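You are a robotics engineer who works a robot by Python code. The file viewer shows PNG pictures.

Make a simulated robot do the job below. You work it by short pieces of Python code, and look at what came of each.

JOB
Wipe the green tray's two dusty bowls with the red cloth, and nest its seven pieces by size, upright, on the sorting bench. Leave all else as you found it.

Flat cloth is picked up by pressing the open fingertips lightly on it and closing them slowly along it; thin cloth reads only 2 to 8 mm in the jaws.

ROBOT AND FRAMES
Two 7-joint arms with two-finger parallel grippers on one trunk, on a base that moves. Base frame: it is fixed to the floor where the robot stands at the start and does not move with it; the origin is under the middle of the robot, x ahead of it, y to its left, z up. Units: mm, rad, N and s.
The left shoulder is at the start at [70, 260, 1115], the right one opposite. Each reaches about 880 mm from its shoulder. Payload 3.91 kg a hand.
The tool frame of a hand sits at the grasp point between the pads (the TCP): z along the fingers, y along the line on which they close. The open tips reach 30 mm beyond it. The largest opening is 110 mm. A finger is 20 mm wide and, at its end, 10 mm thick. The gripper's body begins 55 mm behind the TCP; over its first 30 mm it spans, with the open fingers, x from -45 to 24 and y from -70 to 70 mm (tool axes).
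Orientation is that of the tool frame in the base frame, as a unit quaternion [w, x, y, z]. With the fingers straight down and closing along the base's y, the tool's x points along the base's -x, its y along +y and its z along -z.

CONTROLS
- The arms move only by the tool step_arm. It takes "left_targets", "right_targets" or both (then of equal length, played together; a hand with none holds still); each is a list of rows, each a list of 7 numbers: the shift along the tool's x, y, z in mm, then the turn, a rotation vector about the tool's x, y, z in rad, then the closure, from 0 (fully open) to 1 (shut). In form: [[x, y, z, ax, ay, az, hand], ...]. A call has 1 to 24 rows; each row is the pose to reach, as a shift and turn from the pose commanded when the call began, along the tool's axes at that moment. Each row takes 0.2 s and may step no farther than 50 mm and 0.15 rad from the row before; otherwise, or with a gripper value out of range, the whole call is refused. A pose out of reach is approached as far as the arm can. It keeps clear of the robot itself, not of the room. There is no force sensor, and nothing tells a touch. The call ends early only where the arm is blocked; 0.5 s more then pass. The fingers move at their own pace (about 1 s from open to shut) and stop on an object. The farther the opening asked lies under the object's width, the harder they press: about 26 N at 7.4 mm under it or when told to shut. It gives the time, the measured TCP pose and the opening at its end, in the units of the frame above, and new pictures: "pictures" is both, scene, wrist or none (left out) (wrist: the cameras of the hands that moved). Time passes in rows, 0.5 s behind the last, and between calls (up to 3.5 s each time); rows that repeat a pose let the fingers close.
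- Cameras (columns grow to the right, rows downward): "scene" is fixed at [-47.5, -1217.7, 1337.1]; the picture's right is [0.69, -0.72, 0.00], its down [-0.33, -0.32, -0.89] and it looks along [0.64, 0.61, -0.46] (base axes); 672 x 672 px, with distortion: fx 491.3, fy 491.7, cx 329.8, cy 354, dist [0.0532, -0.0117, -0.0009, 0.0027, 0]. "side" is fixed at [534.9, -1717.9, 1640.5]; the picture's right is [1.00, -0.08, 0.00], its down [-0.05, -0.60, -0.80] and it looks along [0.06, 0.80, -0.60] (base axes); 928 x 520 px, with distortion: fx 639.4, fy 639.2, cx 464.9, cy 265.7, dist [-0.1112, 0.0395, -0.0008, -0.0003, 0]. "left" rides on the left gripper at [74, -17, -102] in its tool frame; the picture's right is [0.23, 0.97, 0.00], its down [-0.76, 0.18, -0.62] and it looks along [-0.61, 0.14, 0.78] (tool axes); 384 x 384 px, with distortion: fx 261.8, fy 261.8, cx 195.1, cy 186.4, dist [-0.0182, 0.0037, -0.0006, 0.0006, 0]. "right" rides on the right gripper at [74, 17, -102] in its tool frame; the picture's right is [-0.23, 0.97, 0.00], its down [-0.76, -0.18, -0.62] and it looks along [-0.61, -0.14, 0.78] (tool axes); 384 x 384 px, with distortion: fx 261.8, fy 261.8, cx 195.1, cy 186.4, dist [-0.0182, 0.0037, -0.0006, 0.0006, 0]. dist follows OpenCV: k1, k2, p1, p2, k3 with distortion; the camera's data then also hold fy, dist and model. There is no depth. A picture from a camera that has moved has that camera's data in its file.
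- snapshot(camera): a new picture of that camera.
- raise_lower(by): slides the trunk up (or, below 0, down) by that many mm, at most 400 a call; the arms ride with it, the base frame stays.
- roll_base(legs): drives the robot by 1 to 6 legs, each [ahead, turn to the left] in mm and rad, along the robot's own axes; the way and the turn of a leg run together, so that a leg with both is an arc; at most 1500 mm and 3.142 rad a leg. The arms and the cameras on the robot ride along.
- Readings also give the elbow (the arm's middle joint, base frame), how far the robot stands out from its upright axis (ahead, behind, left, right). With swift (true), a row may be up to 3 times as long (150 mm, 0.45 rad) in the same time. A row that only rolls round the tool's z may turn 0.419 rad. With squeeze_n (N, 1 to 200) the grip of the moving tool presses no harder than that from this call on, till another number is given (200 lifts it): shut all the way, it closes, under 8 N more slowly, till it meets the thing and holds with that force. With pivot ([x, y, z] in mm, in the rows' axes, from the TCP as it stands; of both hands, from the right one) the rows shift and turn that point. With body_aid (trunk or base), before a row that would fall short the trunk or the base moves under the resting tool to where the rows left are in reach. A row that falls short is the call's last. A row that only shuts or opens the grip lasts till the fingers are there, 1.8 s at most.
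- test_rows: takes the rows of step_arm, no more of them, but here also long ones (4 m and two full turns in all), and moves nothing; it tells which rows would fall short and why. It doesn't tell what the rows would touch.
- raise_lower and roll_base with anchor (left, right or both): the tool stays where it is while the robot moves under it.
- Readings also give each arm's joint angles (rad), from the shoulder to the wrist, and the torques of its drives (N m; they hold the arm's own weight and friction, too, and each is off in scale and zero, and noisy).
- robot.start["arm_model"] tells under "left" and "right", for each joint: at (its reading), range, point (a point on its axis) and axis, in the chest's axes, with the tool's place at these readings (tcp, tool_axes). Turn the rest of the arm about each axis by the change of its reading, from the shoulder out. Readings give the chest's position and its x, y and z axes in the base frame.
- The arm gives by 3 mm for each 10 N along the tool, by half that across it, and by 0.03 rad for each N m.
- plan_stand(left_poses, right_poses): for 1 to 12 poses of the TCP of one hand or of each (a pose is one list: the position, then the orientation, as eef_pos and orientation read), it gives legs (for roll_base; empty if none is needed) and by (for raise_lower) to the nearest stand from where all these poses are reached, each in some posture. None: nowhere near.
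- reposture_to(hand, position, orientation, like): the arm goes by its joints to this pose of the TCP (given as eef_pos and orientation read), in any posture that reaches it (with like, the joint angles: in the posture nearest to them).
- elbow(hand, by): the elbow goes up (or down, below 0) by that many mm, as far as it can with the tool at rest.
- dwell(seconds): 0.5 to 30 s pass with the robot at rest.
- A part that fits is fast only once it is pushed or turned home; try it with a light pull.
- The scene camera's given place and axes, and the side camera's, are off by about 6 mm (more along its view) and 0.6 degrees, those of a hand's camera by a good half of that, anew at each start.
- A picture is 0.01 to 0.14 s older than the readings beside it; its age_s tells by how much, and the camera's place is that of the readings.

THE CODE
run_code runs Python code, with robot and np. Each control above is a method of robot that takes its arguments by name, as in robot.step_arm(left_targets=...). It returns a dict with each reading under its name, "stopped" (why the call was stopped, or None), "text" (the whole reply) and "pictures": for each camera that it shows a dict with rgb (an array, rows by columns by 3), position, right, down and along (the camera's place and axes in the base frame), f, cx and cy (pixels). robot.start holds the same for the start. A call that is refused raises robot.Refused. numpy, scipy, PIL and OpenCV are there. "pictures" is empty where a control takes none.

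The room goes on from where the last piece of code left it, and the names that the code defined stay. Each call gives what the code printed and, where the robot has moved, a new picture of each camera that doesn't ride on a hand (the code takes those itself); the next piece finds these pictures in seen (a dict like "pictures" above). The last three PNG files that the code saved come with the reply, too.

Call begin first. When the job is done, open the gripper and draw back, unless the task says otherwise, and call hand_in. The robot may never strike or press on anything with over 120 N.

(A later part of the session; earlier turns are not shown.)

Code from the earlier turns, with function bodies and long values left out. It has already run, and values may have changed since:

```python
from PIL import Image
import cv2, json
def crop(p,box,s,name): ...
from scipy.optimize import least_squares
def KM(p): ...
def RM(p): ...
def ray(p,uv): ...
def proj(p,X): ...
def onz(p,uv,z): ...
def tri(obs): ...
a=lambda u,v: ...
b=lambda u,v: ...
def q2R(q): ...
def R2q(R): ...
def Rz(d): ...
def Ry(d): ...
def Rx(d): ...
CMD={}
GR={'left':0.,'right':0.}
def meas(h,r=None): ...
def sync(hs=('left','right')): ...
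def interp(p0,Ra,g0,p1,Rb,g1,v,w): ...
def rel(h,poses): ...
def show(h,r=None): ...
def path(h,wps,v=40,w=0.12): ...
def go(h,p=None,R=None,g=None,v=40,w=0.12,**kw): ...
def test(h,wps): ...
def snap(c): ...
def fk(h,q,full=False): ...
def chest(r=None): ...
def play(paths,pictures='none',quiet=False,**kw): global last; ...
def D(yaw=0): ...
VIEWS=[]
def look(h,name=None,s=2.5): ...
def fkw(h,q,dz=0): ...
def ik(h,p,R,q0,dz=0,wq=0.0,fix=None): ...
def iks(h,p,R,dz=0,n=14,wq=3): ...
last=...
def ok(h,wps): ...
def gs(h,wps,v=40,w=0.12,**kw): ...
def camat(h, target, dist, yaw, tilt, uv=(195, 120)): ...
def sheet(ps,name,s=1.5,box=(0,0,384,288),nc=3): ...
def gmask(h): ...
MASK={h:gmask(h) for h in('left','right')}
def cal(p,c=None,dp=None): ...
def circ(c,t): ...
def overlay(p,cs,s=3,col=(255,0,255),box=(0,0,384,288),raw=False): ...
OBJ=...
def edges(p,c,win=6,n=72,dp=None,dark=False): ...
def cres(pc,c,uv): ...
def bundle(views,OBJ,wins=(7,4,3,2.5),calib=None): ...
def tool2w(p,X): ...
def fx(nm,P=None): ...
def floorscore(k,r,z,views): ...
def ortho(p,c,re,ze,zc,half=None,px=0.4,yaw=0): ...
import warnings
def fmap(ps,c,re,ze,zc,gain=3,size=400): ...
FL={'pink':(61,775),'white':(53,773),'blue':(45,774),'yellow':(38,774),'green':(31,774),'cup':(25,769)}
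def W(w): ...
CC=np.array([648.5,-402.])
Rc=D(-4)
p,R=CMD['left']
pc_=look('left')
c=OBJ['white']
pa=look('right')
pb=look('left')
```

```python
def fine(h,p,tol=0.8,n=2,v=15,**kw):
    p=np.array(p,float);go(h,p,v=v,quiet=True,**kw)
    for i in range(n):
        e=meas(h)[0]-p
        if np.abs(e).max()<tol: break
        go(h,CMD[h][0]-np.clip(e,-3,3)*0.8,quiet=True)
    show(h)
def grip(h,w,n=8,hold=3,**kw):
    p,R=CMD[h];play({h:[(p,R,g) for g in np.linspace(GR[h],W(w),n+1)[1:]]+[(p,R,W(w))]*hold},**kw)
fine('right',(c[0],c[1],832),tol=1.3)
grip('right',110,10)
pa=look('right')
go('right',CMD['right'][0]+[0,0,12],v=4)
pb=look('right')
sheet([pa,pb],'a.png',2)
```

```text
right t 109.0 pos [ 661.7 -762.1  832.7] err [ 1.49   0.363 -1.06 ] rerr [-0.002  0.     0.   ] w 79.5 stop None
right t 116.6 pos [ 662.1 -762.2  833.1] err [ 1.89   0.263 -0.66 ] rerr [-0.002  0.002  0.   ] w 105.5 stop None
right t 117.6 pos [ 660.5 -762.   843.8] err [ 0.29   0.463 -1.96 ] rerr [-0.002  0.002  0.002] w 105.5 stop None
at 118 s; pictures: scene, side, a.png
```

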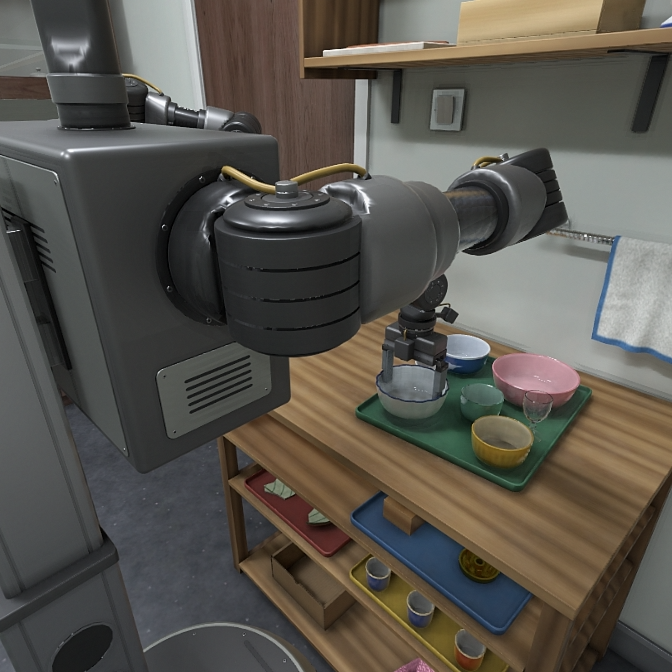

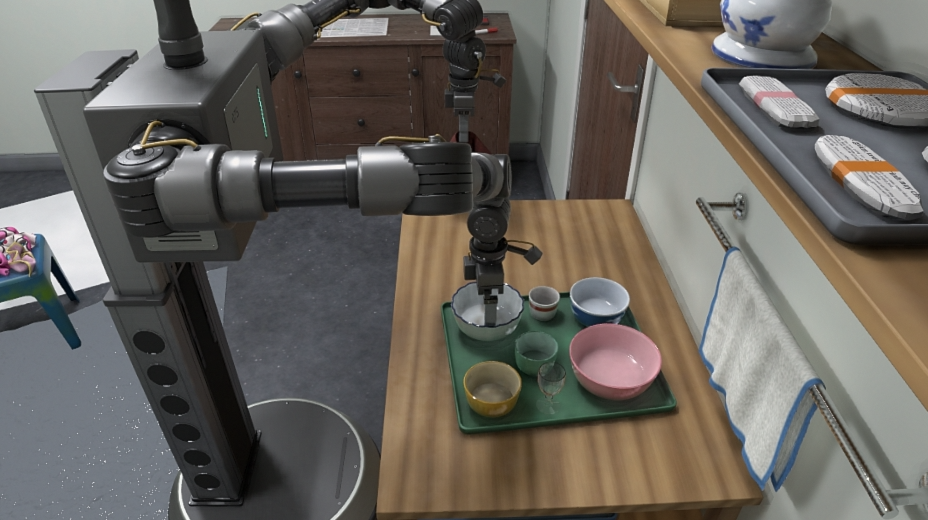

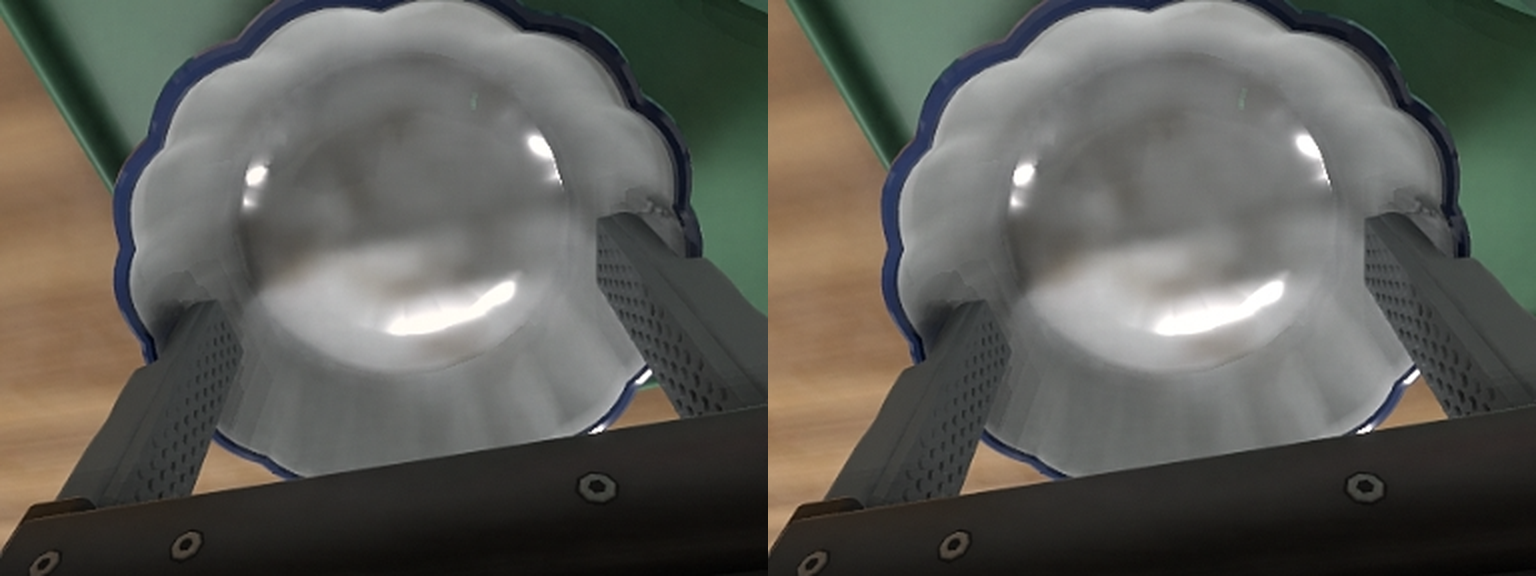

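```python
WS=np.array([590.,-570.])
assert ok('right',[((660,-762,868),None),((*WS,868),None),((*WS,828),None)])
go('right',(660,-762,868),v=8);go('right',(*WS,868),v=15)
pa=look('right')
go('right',(*WS,836),v=8)
for z in(833,831,829.5,828):
    go('right',(*WS,z),quiet=True);p,R=meas('right');print(z,p,round(p[2]-z,1),last['right_joint torques'],last['right_gripper_width'])
pb=look('right');sheet([pa,pb],'a.png',2)
```

```text
right hand would fall short: row 3 (row 3: joint 2, 5 at its end (1 is at the shoulder); short by 9.0 mm and 0.0 rad; the last pose is in reach with the trunk moved by -50.0 mm; with body_aid the robot looks for a place from which the rows are in reach)
Traceback (most recent call last):
  File "code29", line 3, in <module>
    assert ok('right',[((660,-762,868),None),((*WS,868),None),((*WS,828),None)])
           ~~^^^^^^^^^^^^^^^^^^^^^^^^^^^^^^^^^^^^^^^^^^^^^^^^^^^^^^^^^^^^^^^^^^^
AssertionError
at 118 s; pictures: scene, side
```

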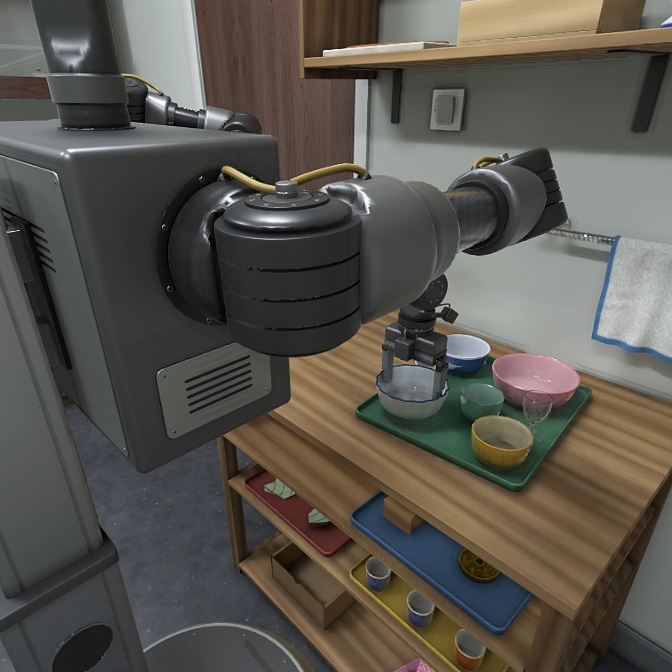

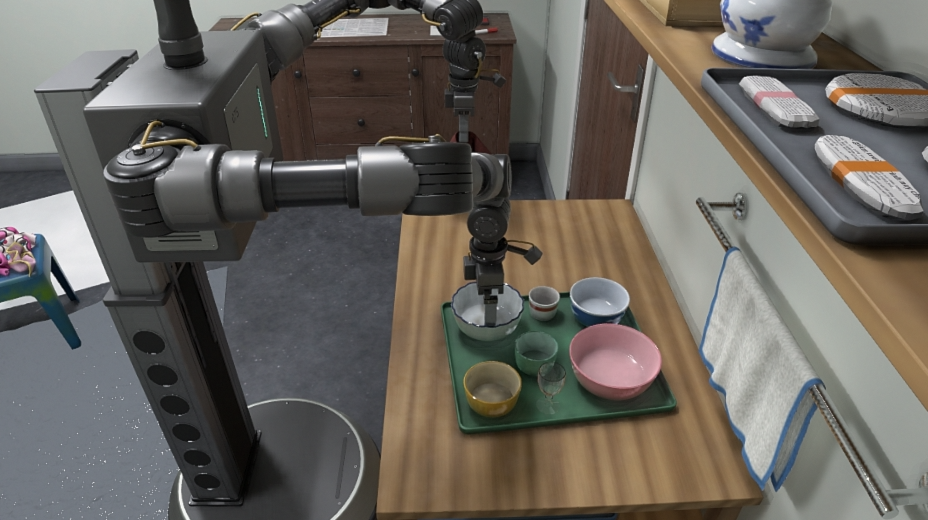

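```python
go('right',(660,-762,870),v=8)
keep={h:(CMD[h][0].copy(),CMD[h][1].copy()) for h in CMD}
last=robot.raise_lower(by=-90,anchor='both');show('left');show('right')
last=robot.roll_base(legs=[[0,0.25]],anchor='both');show('left');show('right');sync()
print(last['text'])
assert ok('right',[((*WS,868),D(0)),((*WS,828),None)])
go('right',(*WS,868),D(0),v=15)
pa=look('right')
go('right',(*WS,836),v=8)
for z in(833,831,829.5,828):
    go('right',(*WS,z),quiet=True);p,R=meas('right');print(z,p,round(p[2]-z,1),last['right_joint torques'],last['right_gripper_width'])
pb=look('right');sheet([pa,pb],'a.png',2)
```

```text
right t 118.9 pos [ 660.7 -762.4  868.8] err [ 0.7 -0.4 -1.2] rerr [-0.002  0.002  0.   ] w 105.5 stop None
left t 121.0 pos [ 651.8 -298.5  990. ] err [1.8 1.5 0. ] rerr [-0.002  0.004  0.002] w 3.9 stop None
right t 121.0 pos [ 660.7 -762.6  869.1] err [ 0.7 -0.6 -0.9] rerr [-0.002  0.002  0.002] w 105.6 stop None
left t 124.1 pos [ 651.7 -297.4  990.2] err [1.7 2.6 0.2] rerr [-0.004  0.004  0.008] w 3.9 stop None
right t 124.1 pos [ 661.2 -762.4  869.7] err [ 1.2 -0.4 -0.3] rerr [0.002 0.002 0.004] w 105.6 stop None
time: 124.1
left_eef_pos: [651.7, -297.4, 990.2]
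left_orientation: [0.002, 1.0, -0.031, -0.002]
left_gripper_width: 3.9
left_joint angles: [2.028, 0.471, -2.039, 1.417, -1.391, 0.438, -0.948]
left_joint torques: [21.87, -1.43, 4.47, -3.0, 0.12, 0.3, 0.17]
left_elbow: [424.2, -214.7, 1277.0]
right_eef_pos: [661.2, -762.4, 869.7]
right_orientation: [-0.001, 1.0, 0.002, -0.001]
right_gripper_width: 105.6
right_joint angles: [1.806, 0.412, -1.953, 1.827, -1.239, 0.136, 0.028]
right_joint torques: [24.43, -0.98, 7.94, -1.26, 0.0, -0.37, 0.09]
right_elbow: [615.1, -983.1, 1206.3]
trunk travel left (down, up): [-644.0, 296.0]
robot x, y, heading: [123.6, -692.5, 0.205]
stands out: [696.0, 284.0, 490.0, 456.0]
chest position: [126.2, -691.5, 1134.7]
chest axes: [[0.9792, 0.2028, -0.0006], [-0.2028, 0.9792, 0.0], [0.0005, 0.0001, 1.0]]
right t 127.6 pos [ 590.3 -569.3  865.7] err [ 0.3  0.7 -2.3] rerr [0.    0.002 0.004] w 105.6 stop None
right t 129.2 pos [ 589.9 -568.8  834.5] err [-0.1  1.2 -1.5] rerr [0.002 0.002 0.004] w 105.6 stop None
833 [ 589.8 -569.3  831.4] -1.6 [24.32, 0.04, 7.67, -1.25, -0.05, -0.35, 0.15] 105.6
831 [ 589.3 -570.   829. ] -2.0 [24.38, 0.96, 7.69, -1.18, -0.03, -0.33, 0.13] 105.6
829.5 [ 589.7 -569.9  828.5] -1.0 [24.31, -0.03, 7.39, -1.08, -0.11, -0.22, 0.13] 105.6
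828 [ 589.7 -569.4  828.1] 0.1 [21.25, 0.26, 6.09, -0.72, -0.06, -0.12, 0.1] 105.6
at 131 s; pictures: scene, side, a.png
```

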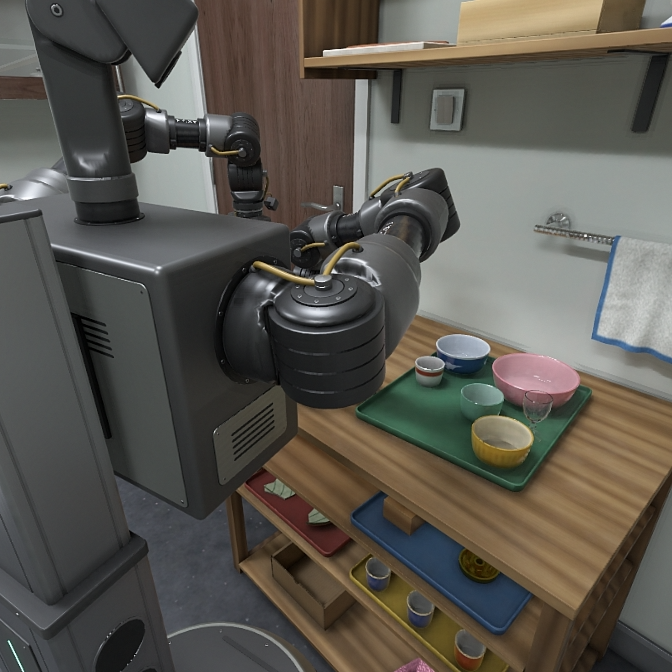

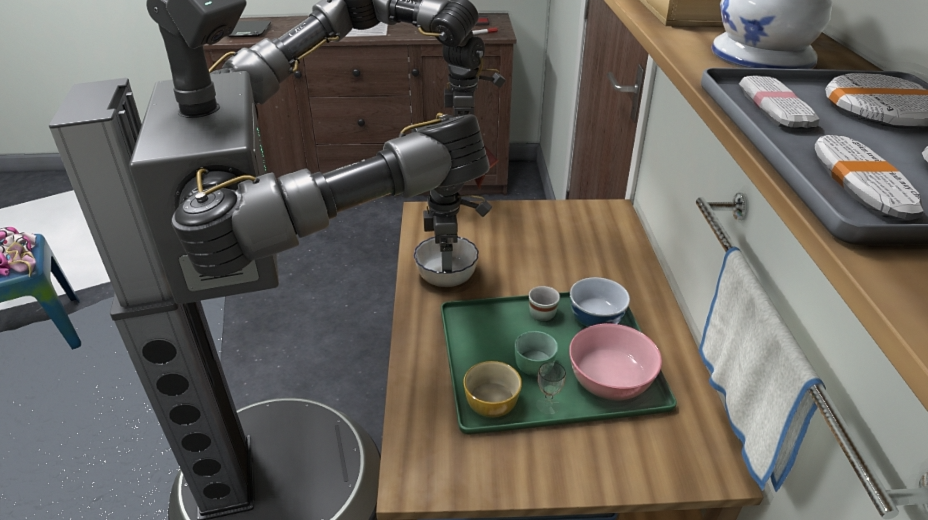

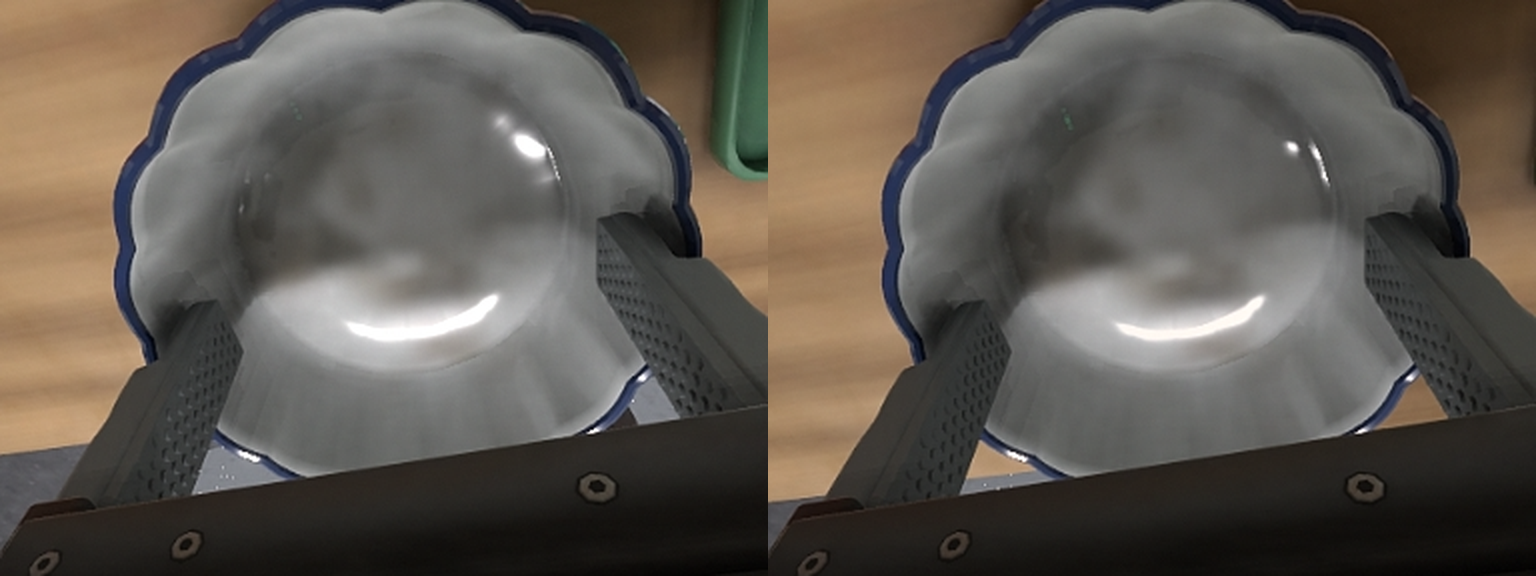

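```python
grip('right',85,4)
go('right',(*WS,900),v=20);grip('right',110,2,1)
OBJ['white']=np.array([590,-570,817.3,68.8])
def refit(k,ps,wins=(7,4,2.5),free_z=False):
    c=np.array(OBJ[k],float)
    for win in wins:
        E=[(cal(p),edges(p,c,win,dark=k=='glass')) for p in ps];E=[e for e in E if len(e[1])>10]
        def f(x):
            cc=np.r_[x[:2],x[2] if free_z else c[2],c[3]]
            return np.r_[np.concatenate([cres(pc,cc,uv) for pc,uv in E]),(x[2]-c[2])*0.01]
        so=least_squares(f,c[:3],loss='soft_l1',f_scale=.7);c[:2]=so.x[:2]
        if free_z: c[2]=so.x[2]
    OBJ[k]=c;print(k,c,'med',np.median(np.abs(so.fun)).round(2),'n',len(so.fun));return c
def inspect(k,specs,h='right'):
    ps=[]
    for dist,yaw,tilt in specs:
        p,R=camat(h,[*OBJ[k][:2],790],dist,yaw,tilt,uv=(195,105))
        if ok(h,[(p,R)]): go(h,p,R,quiet=True);ps.append(look(h))
    return ps
SP=[(230,0,20),(230,-40,10),(230,-80,10)]
WB=inspect('white',SP);refit('white',WB,free_z=True)
sheet([overlay(p,[OBJ['white']],1) for p in WB],'a.png')
Image.fromarray(fmap(WB,OBJ['white'],53,769,765,size=600)).save('b.png')
print(CMD['right'])
```

```text
right t 133.7 pos [ 589.1 -568.6  827.6] err [-0.9  1.4 -0.4] rerr [-0.004 -0.002 -0.004] w 85.1 stop None
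right t 134.9 pos [ 588.4 -570.   900.8] err [-1.6  0.   0.8] rerr [-0.002 -0.002 -0.004] w 85.1 stop None
right t 136.2 pos [ 589.1 -568.8  901.1] err [-0.9  1.2  1.1] rerr [-0.004 -0.002 -0.004] w 109.9 stop None
white [ 590.242 -567.61   817.991   68.8  ] med 0.71 n 175
(array([ 586.496, -558.733,  901.798]), array([[ 0.171, -0.985,  0.03 ],
       [-0.97 , -0.174, -0.171],
       [ 0.174,  0.   , -0.985]]))
at 141 s; pictures: scene, side, a.png, b.png
```

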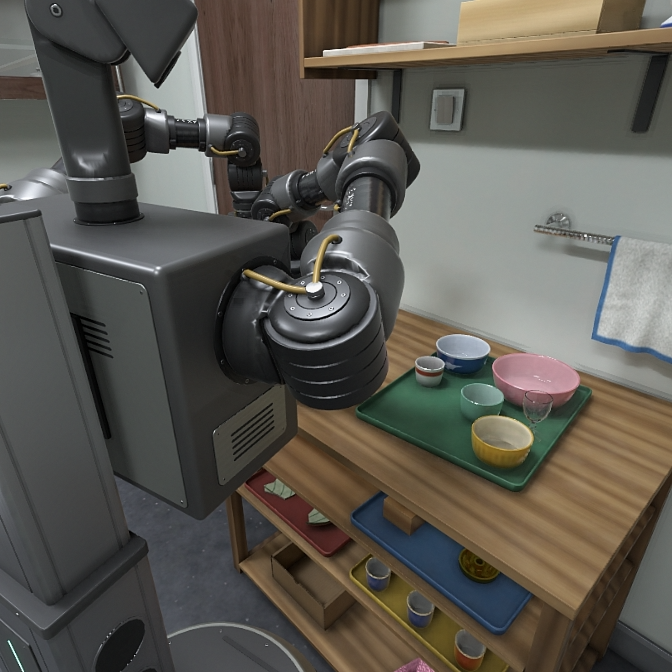

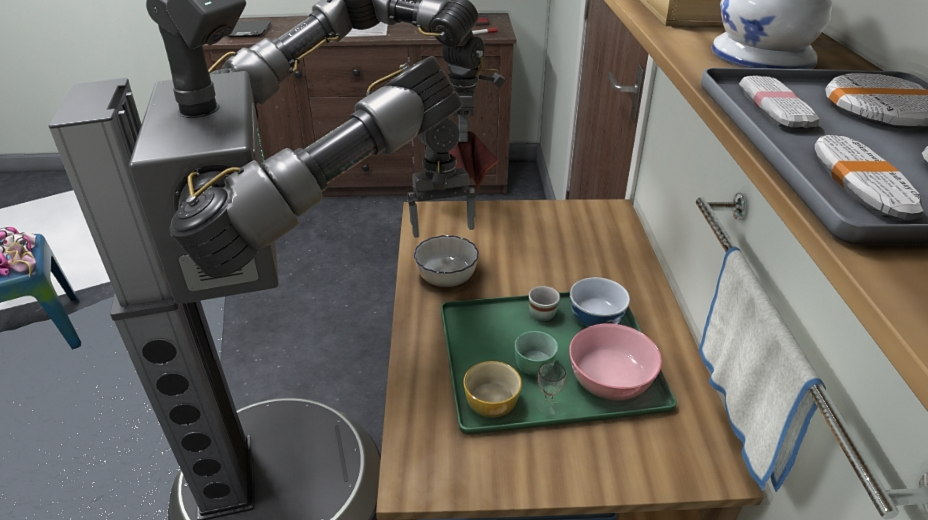

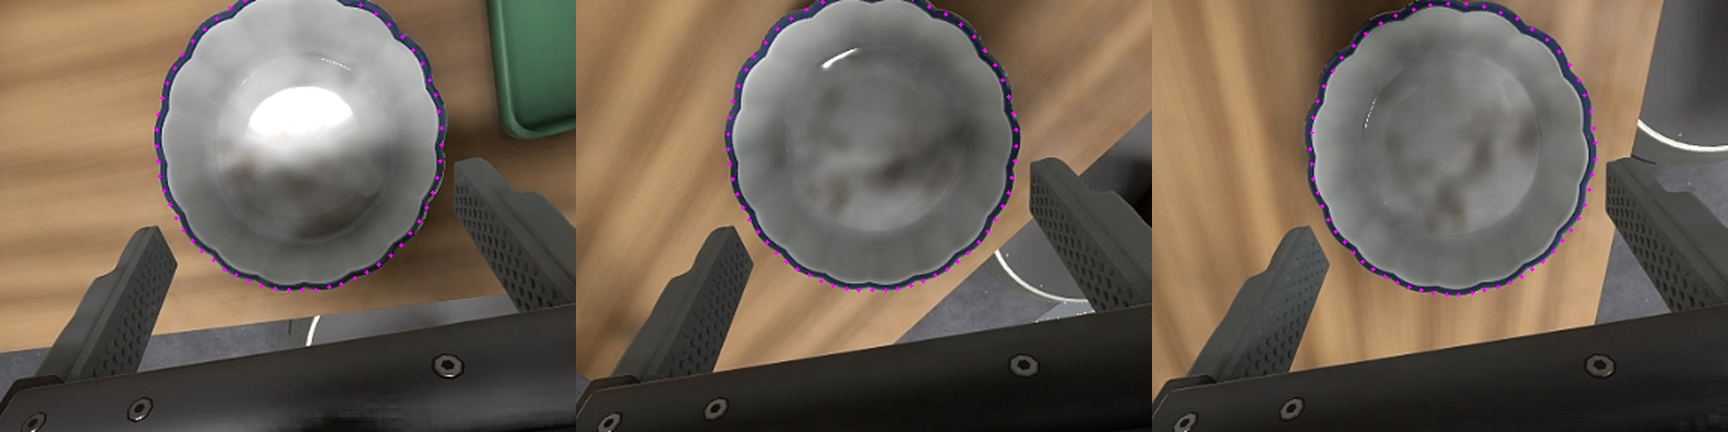

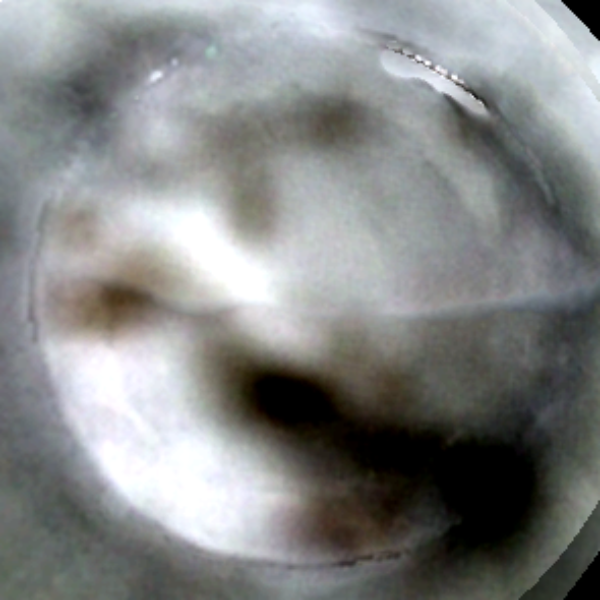

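```python
pO,RO=camat('right',[590,-570,830],380,-90,-20,uv=(200,130));print(pO)
gs('right',[((590,-700,960),D(-85)),(pO,RO)])
c=OBJ['white']
gs('left',[((c[0],c[1],1020),D(0))],v=20)
pa=look('right');pb=look('left');sheet([pa,pb],'a.png',2)
print(last['left_joint angles'],last['right_joint angles'])
```

```text
[ 576.259 -738.817 1021.748]
right t 143.3 pos [ 577.  -739.7 1023.5] err [ 0.741 -0.883  1.752] rerr [ 0.003 -0.006  0.003] w 109.9 stop None
left t 146.7 pos [ 588.9 -569.7 1018.6] err [-1.342 -2.09  -1.4  ] rerr [ 0.002 -0.004 -0.004] w 3.9 stop None
[2.121, 0.065, -1.847, 1.716, -1.251, 0.503, -0.12] [2.082, 0.632, -1.744, 2.234, -1.066, 0.3, 1.92]
at 147 s; pictures: scene, side, a.png
```

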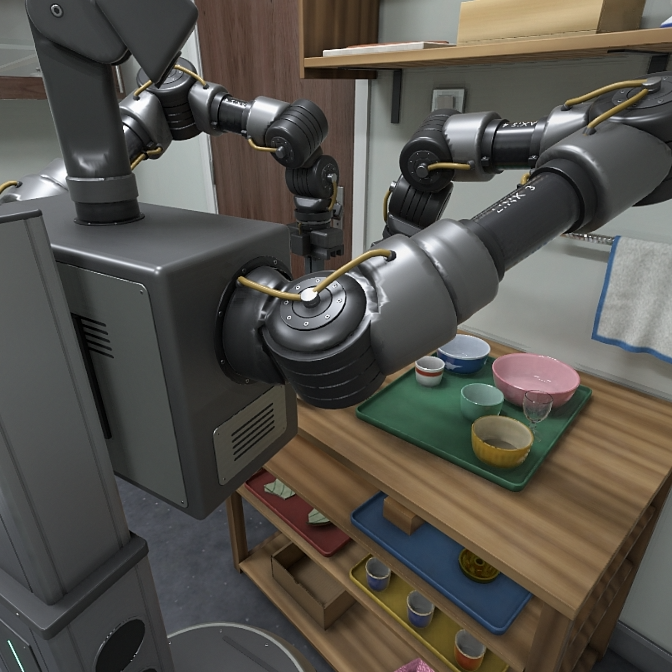

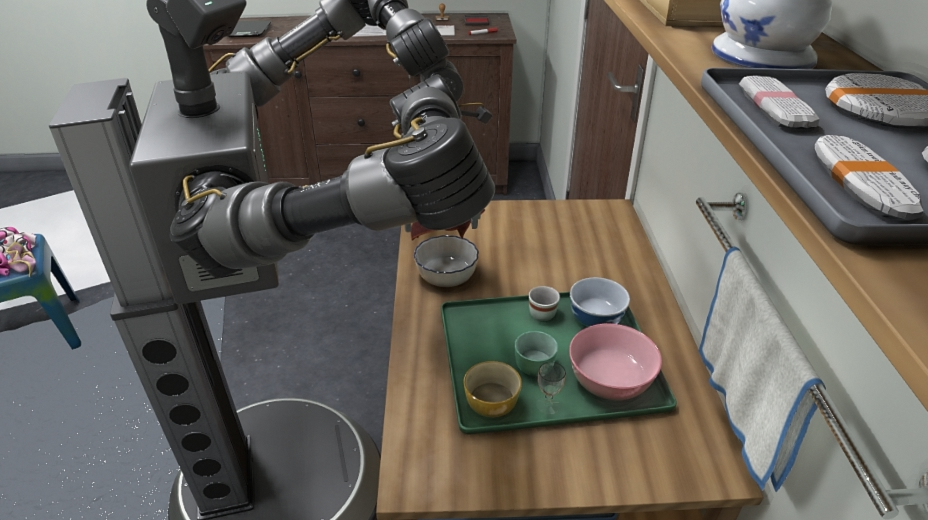

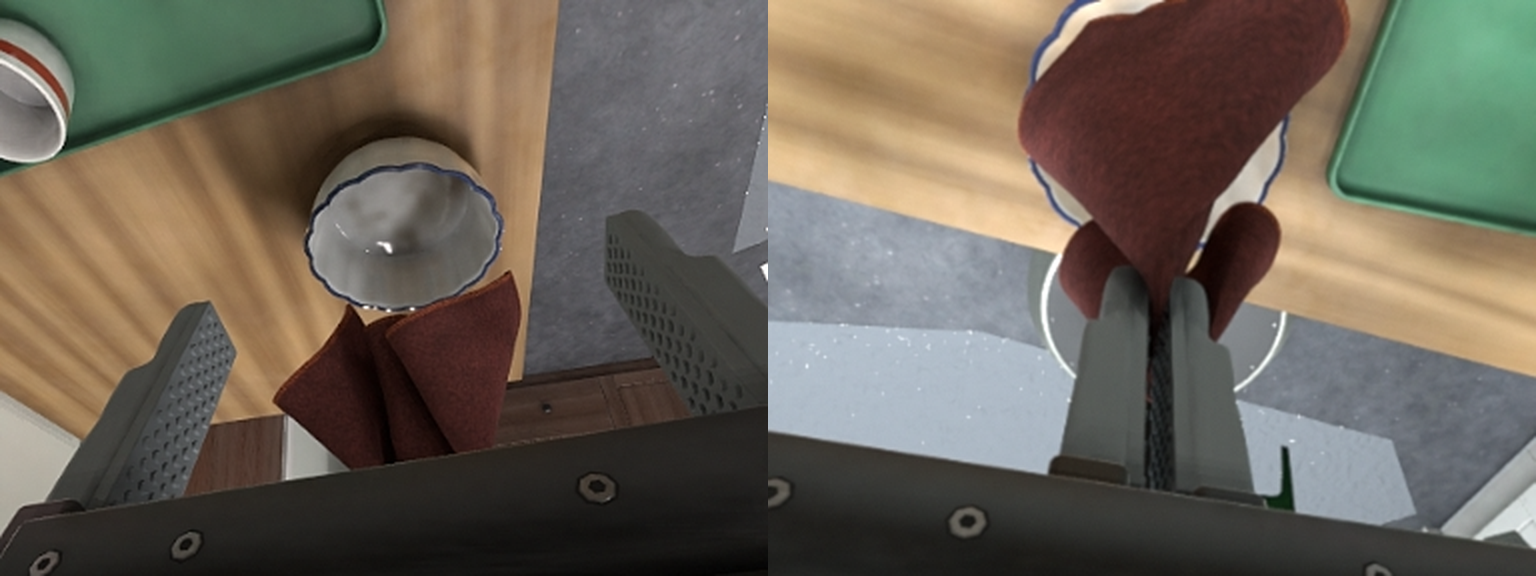

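```python
ps=[]
for z in(930,880,840,815):
    go('left',(c[0],c[1],z),v=10);ps.append(snap('right'));print(last['left_joint torques'])
ps.append(snap('left'))
sheet(ps,'a.png')
```

```text
left t 153.3 pos [ 589.5 -568.   929. ] err [-0.742 -0.39  -1.   ] rerr [ 0.002 -0.004 -0.004] w 3.9 stop None
[20.01, 2.66, 4.6, -2.95, -0.09, 0.49, 0.09]
left t 154.9 pos [ 590.3 -567.2  879.8] err [ 0.058  0.41  -0.2  ] rerr [ 0.002 -0.004 -0.004] w 3.9 stop None
[20.38, 2.22, 4.64, -2.06, 0.1, 0.27, 0.19]
left t 156.1 pos [ 590.9 -568.3  838.8] err [ 0.658 -0.69  -1.2  ] rerr [ 0.002 -0.004 -0.004] w 3.9 stop None
[20.51, 1.59, 4.32, -1.74, 0.06, 0.28, 0.13]
left t 157.1 pos [ 588.8 -567.   814.9] err [-1.442  0.61  -0.1  ] rerr [ 0.002 -0.002 -0.004] w 3.9 stop None
[19.65, 1.74, 3.89, -1.16, 0.07, 0.3, 0.12]
at 157 s; pictures: scene, side, a.png
```

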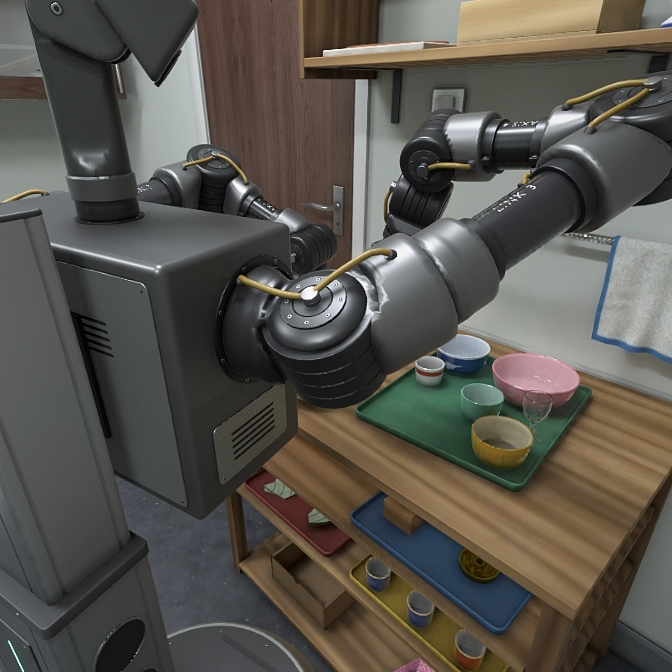

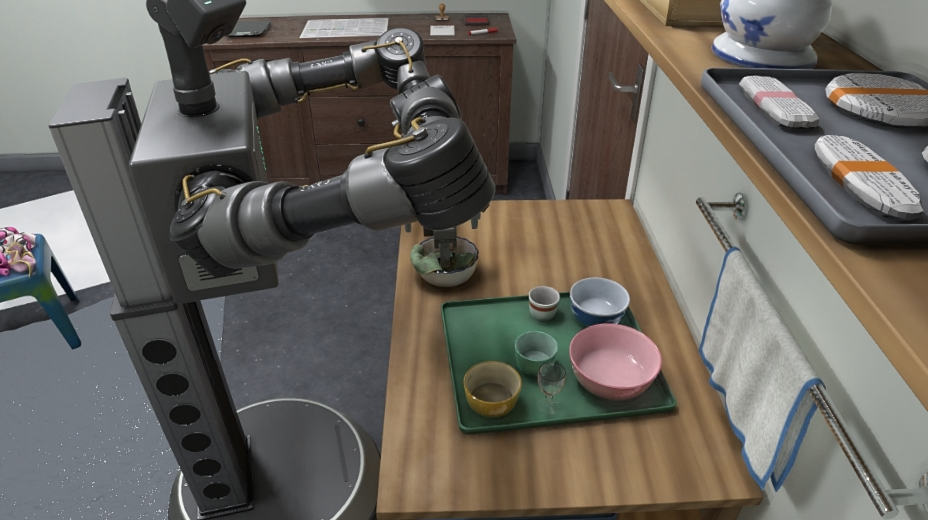

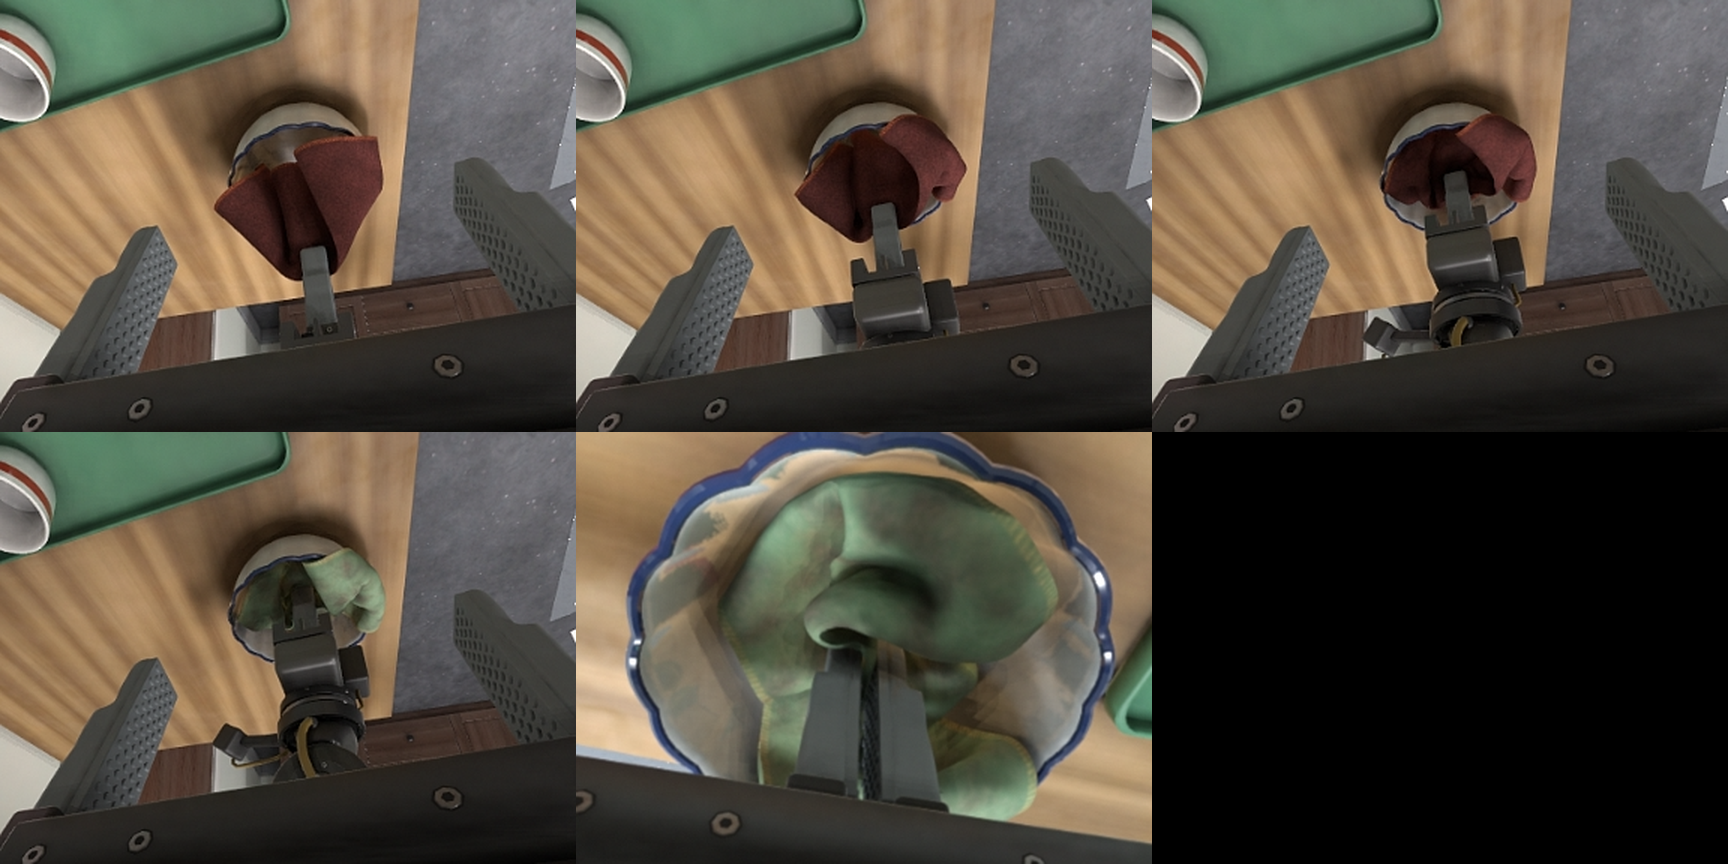

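```python
ps=[snap('left')]
print(last['left_gripper_width'])
for z in np.arange(812,794,-2.):
    go('left',(c[0],c[1],z),quiet=True);p,R=meas('left');print(z,p,round(p[2]-z,1),last['left_joint torques'])
    if p[2]-z>1.5 and last['left_joint torques'][0]<18.5: break
ps+=[snap('left'),snap('right')]
sheet(ps,'a.png')
```

```text
3.9
812.0 [ 587.6 -567.3  812.1] 0.1 [19.1, 1.44, 3.51, -1.24, -0.05, 0.4, 0.13]
810.0 [ 588.6 -568.3  811.8] 1.8 [17.93, 1.6, 3.03, -0.93, 0.1, 0.27, 0.14]
at 158 s; pictures: scene, side, a.png
```

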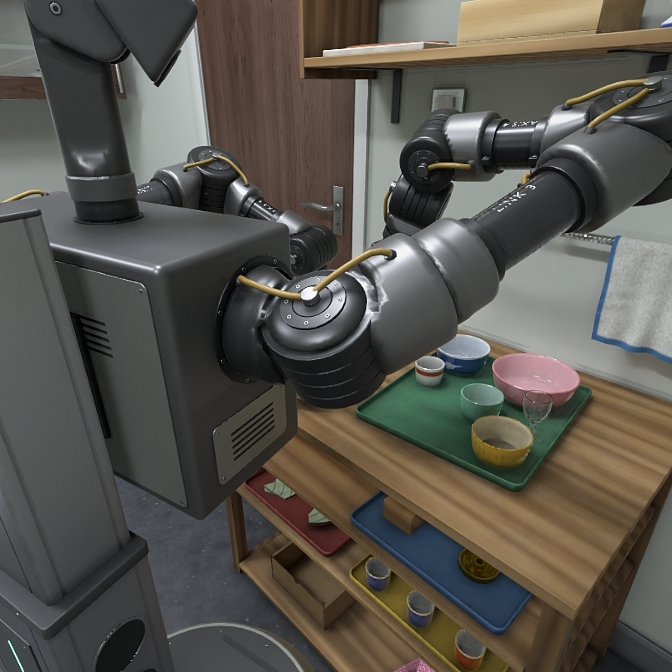

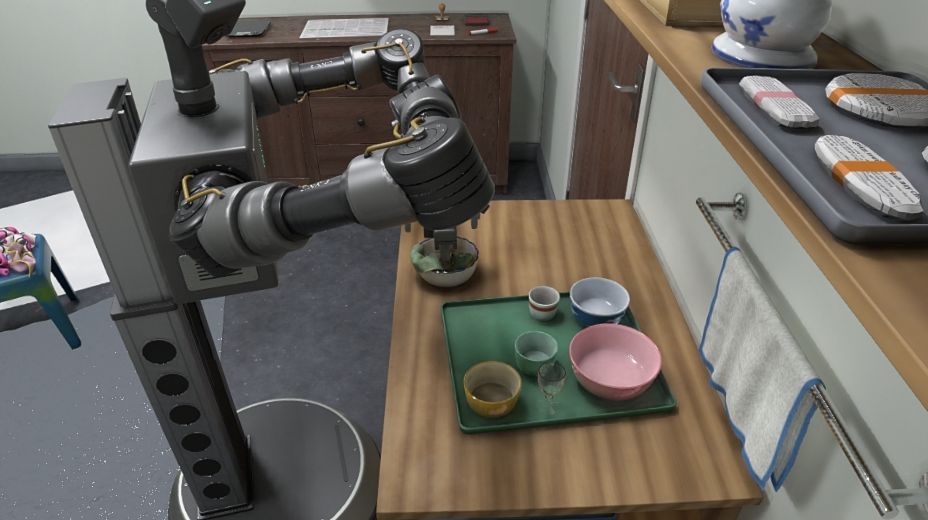

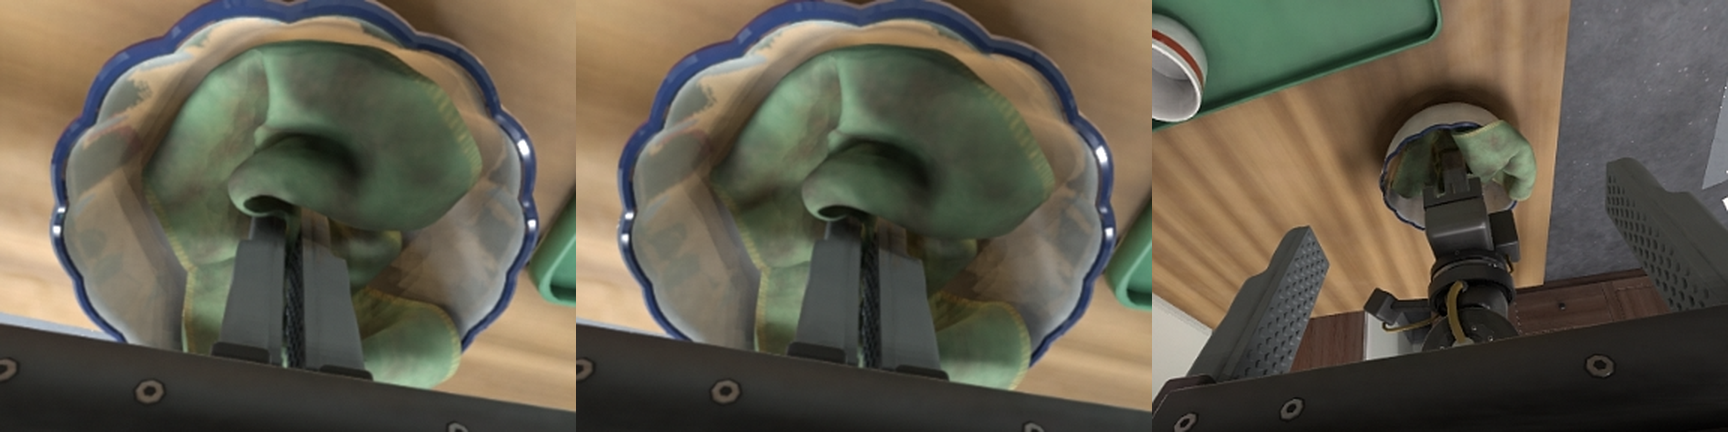

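```python
ps=[snap('right')]
for d in[(15,0),(0,15),(-15,0),(0,-15),(0,0)]:
    go('left',(c[0]+d[0],c[1]+d[1],810.5),v=6);print(last['left_joint torques']);ps.append(snap('right'))
sheet(ps,'a.png',3,(120,40,290,180))
```

```text
left t 159.3 pos [ 601.9 -567.4  811.3] err [-3.342  0.21   0.8  ] rerr [-0.002 -0.002 -0.002] w 3.9 stop None
[18.45, 0.94, 3.13, -2.1, 0.06, 0.02, 0.12]
left t 160.7 pos [ 589.7 -554.6  812.9] err [-0.542 -1.99   2.4  ] rerr [-0.002 -0.006 -0.004] w 3.9 stop None
[18.91, 1.8, 3.48, -0.98, -0.28, 0.42, 0.17]
left t 161.9 pos [ 573.5 -566.9  812.3] err [-1.742  0.71   1.8  ] rerr [-0.    -0.008 -0.004] w 3.9 stop None
[18.03, 0.44, 3.9, -0.95, 0.07, 0.53, 0.16]
left t 163.1 pos [ 588.9 -582.5  812.9] err [-1.342  0.11   2.4  ] rerr [-0.    -0.006 -0.004] w 3.9 stop None
[18.46, 1.12, 3.85, -1.51, 0.3, 0.13, 0.14]
left t 164.1 pos [ 588.1 -569.   811.5] err [-2.142 -1.39   1.   ] rerr [-0.004 -0.004 -0.004] w 3.9 stop None
[19.06, 1.22, 3.08, -1.55, -0.34, 0.42, 0.12]
at 164 s; pictures: scene, side, a.png
```

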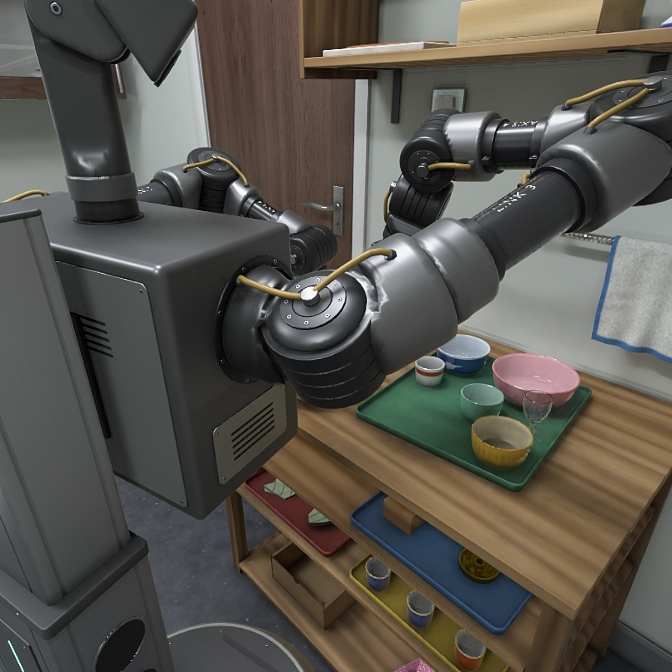

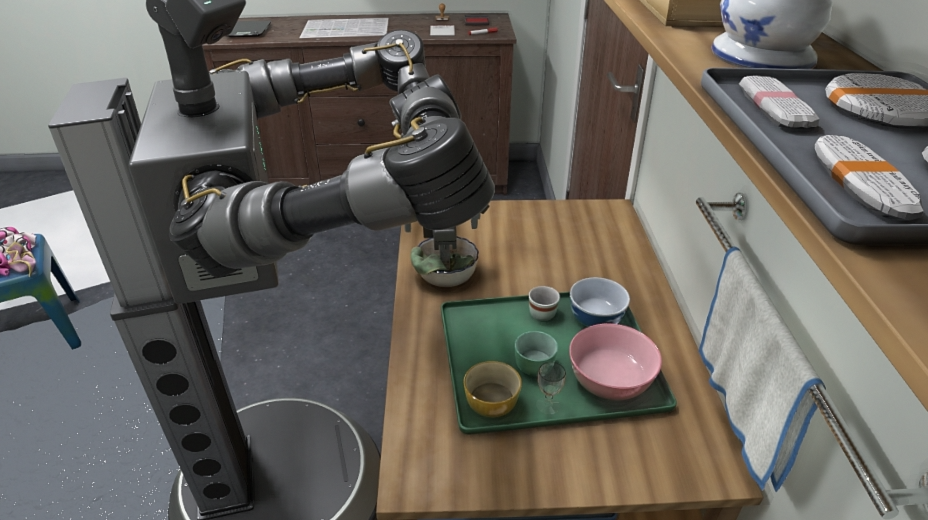

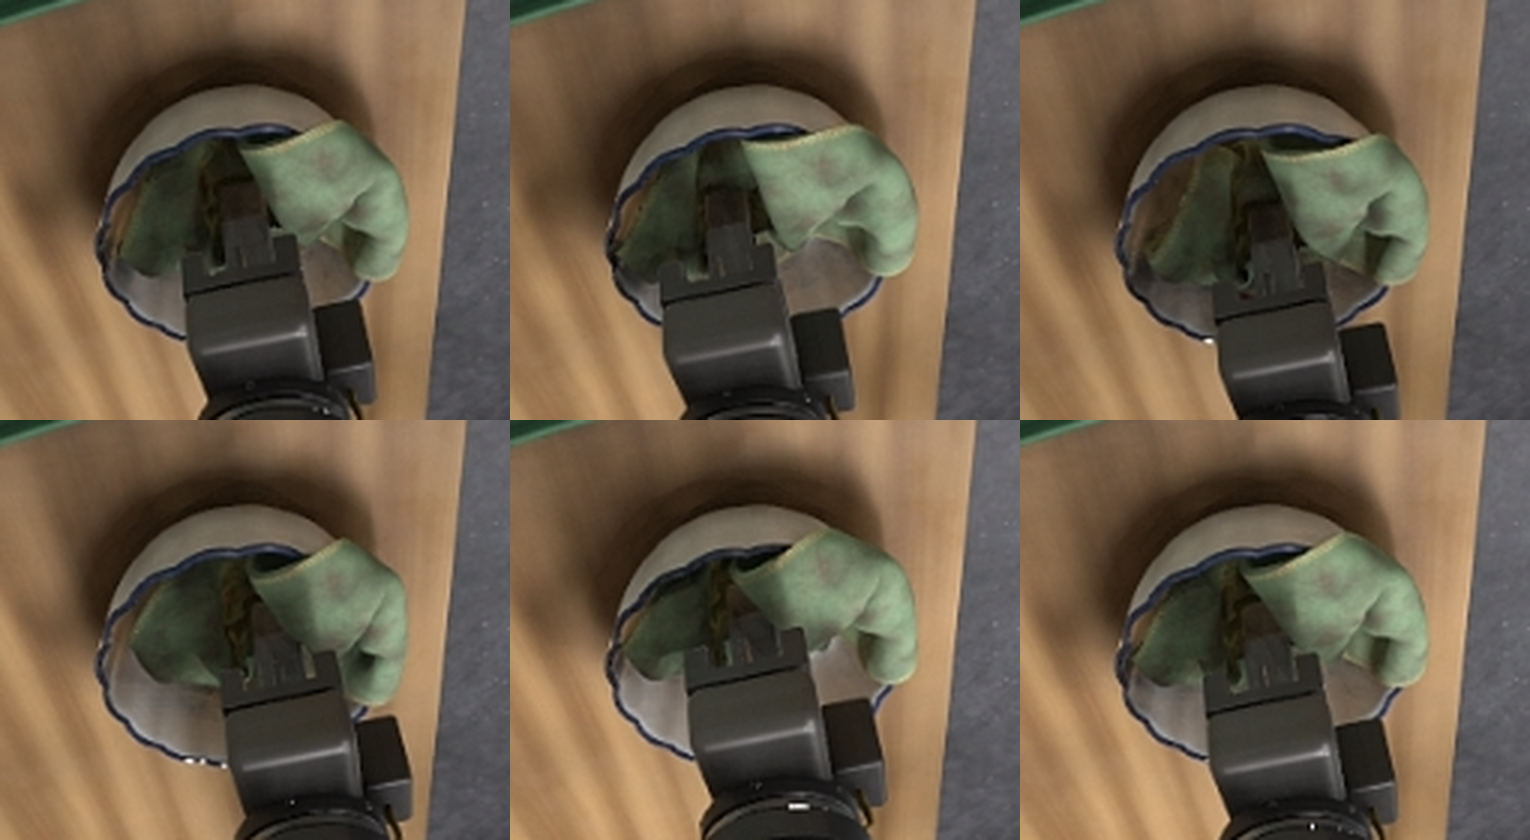

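```python
def circle(h,c,r,z,n=16,turns=1,a0=0,sgn=1,R=None,**kw):
    R=CMD[h][1] if R is None else R
    ang=a0+sgn*np.arange(0,n*turns+1)*2*np.pi/n
    pts=[(np.array([c[0]+r*np.cos(t),c[1]+r*np.sin(t),z]),R,GR[h]) for t in ang]
    pre=path(h,[(pts[0][0],R)],v=8)
    return play({h:pre+pts[1:]},**kw)
ps=[]
for r,z in[(10,810.5),(20,810.5),(28,811)]:
    circle('left',c,r,z,n=20);print(last['left_joint torques']);ps.append(snap('right'))
sheet(ps,'a.png',3,(120,40,290,180))
crop(snap('left'),(0,0,384,288),2,'b.png')
```

```text
left t 168.9 pos [ 600.  -569.3  812.4] err [-0.242 -1.69   1.9  ] rerr [-0.002 -0.004 -0.004] w 3.9 stop None
[18.65, 2.22, 3.04, -1.52, -0.22, 0.21, 0.11]
left t 173.9 pos [ 609.6 -568.5  812.1] err [-0.642 -0.89   1.6  ] rerr [-0.004 -0.004 -0.004] w 3.9 stop None
[19.47, 1.94, 3.16, -1.64, -0.38, 0.29, 0.16]
left t 178.8 pos [ 617.8 -568.4  812.5] err [-0.442 -0.79   1.5  ] rerr [-0.002 -0.004 -0.004] w 3.9 stop None
[20.14, 2.43, 2.97, -2.2, -0.36, 0.28, 0.08]
at 179 s; pictures: scene, side, a.png, b.png
```

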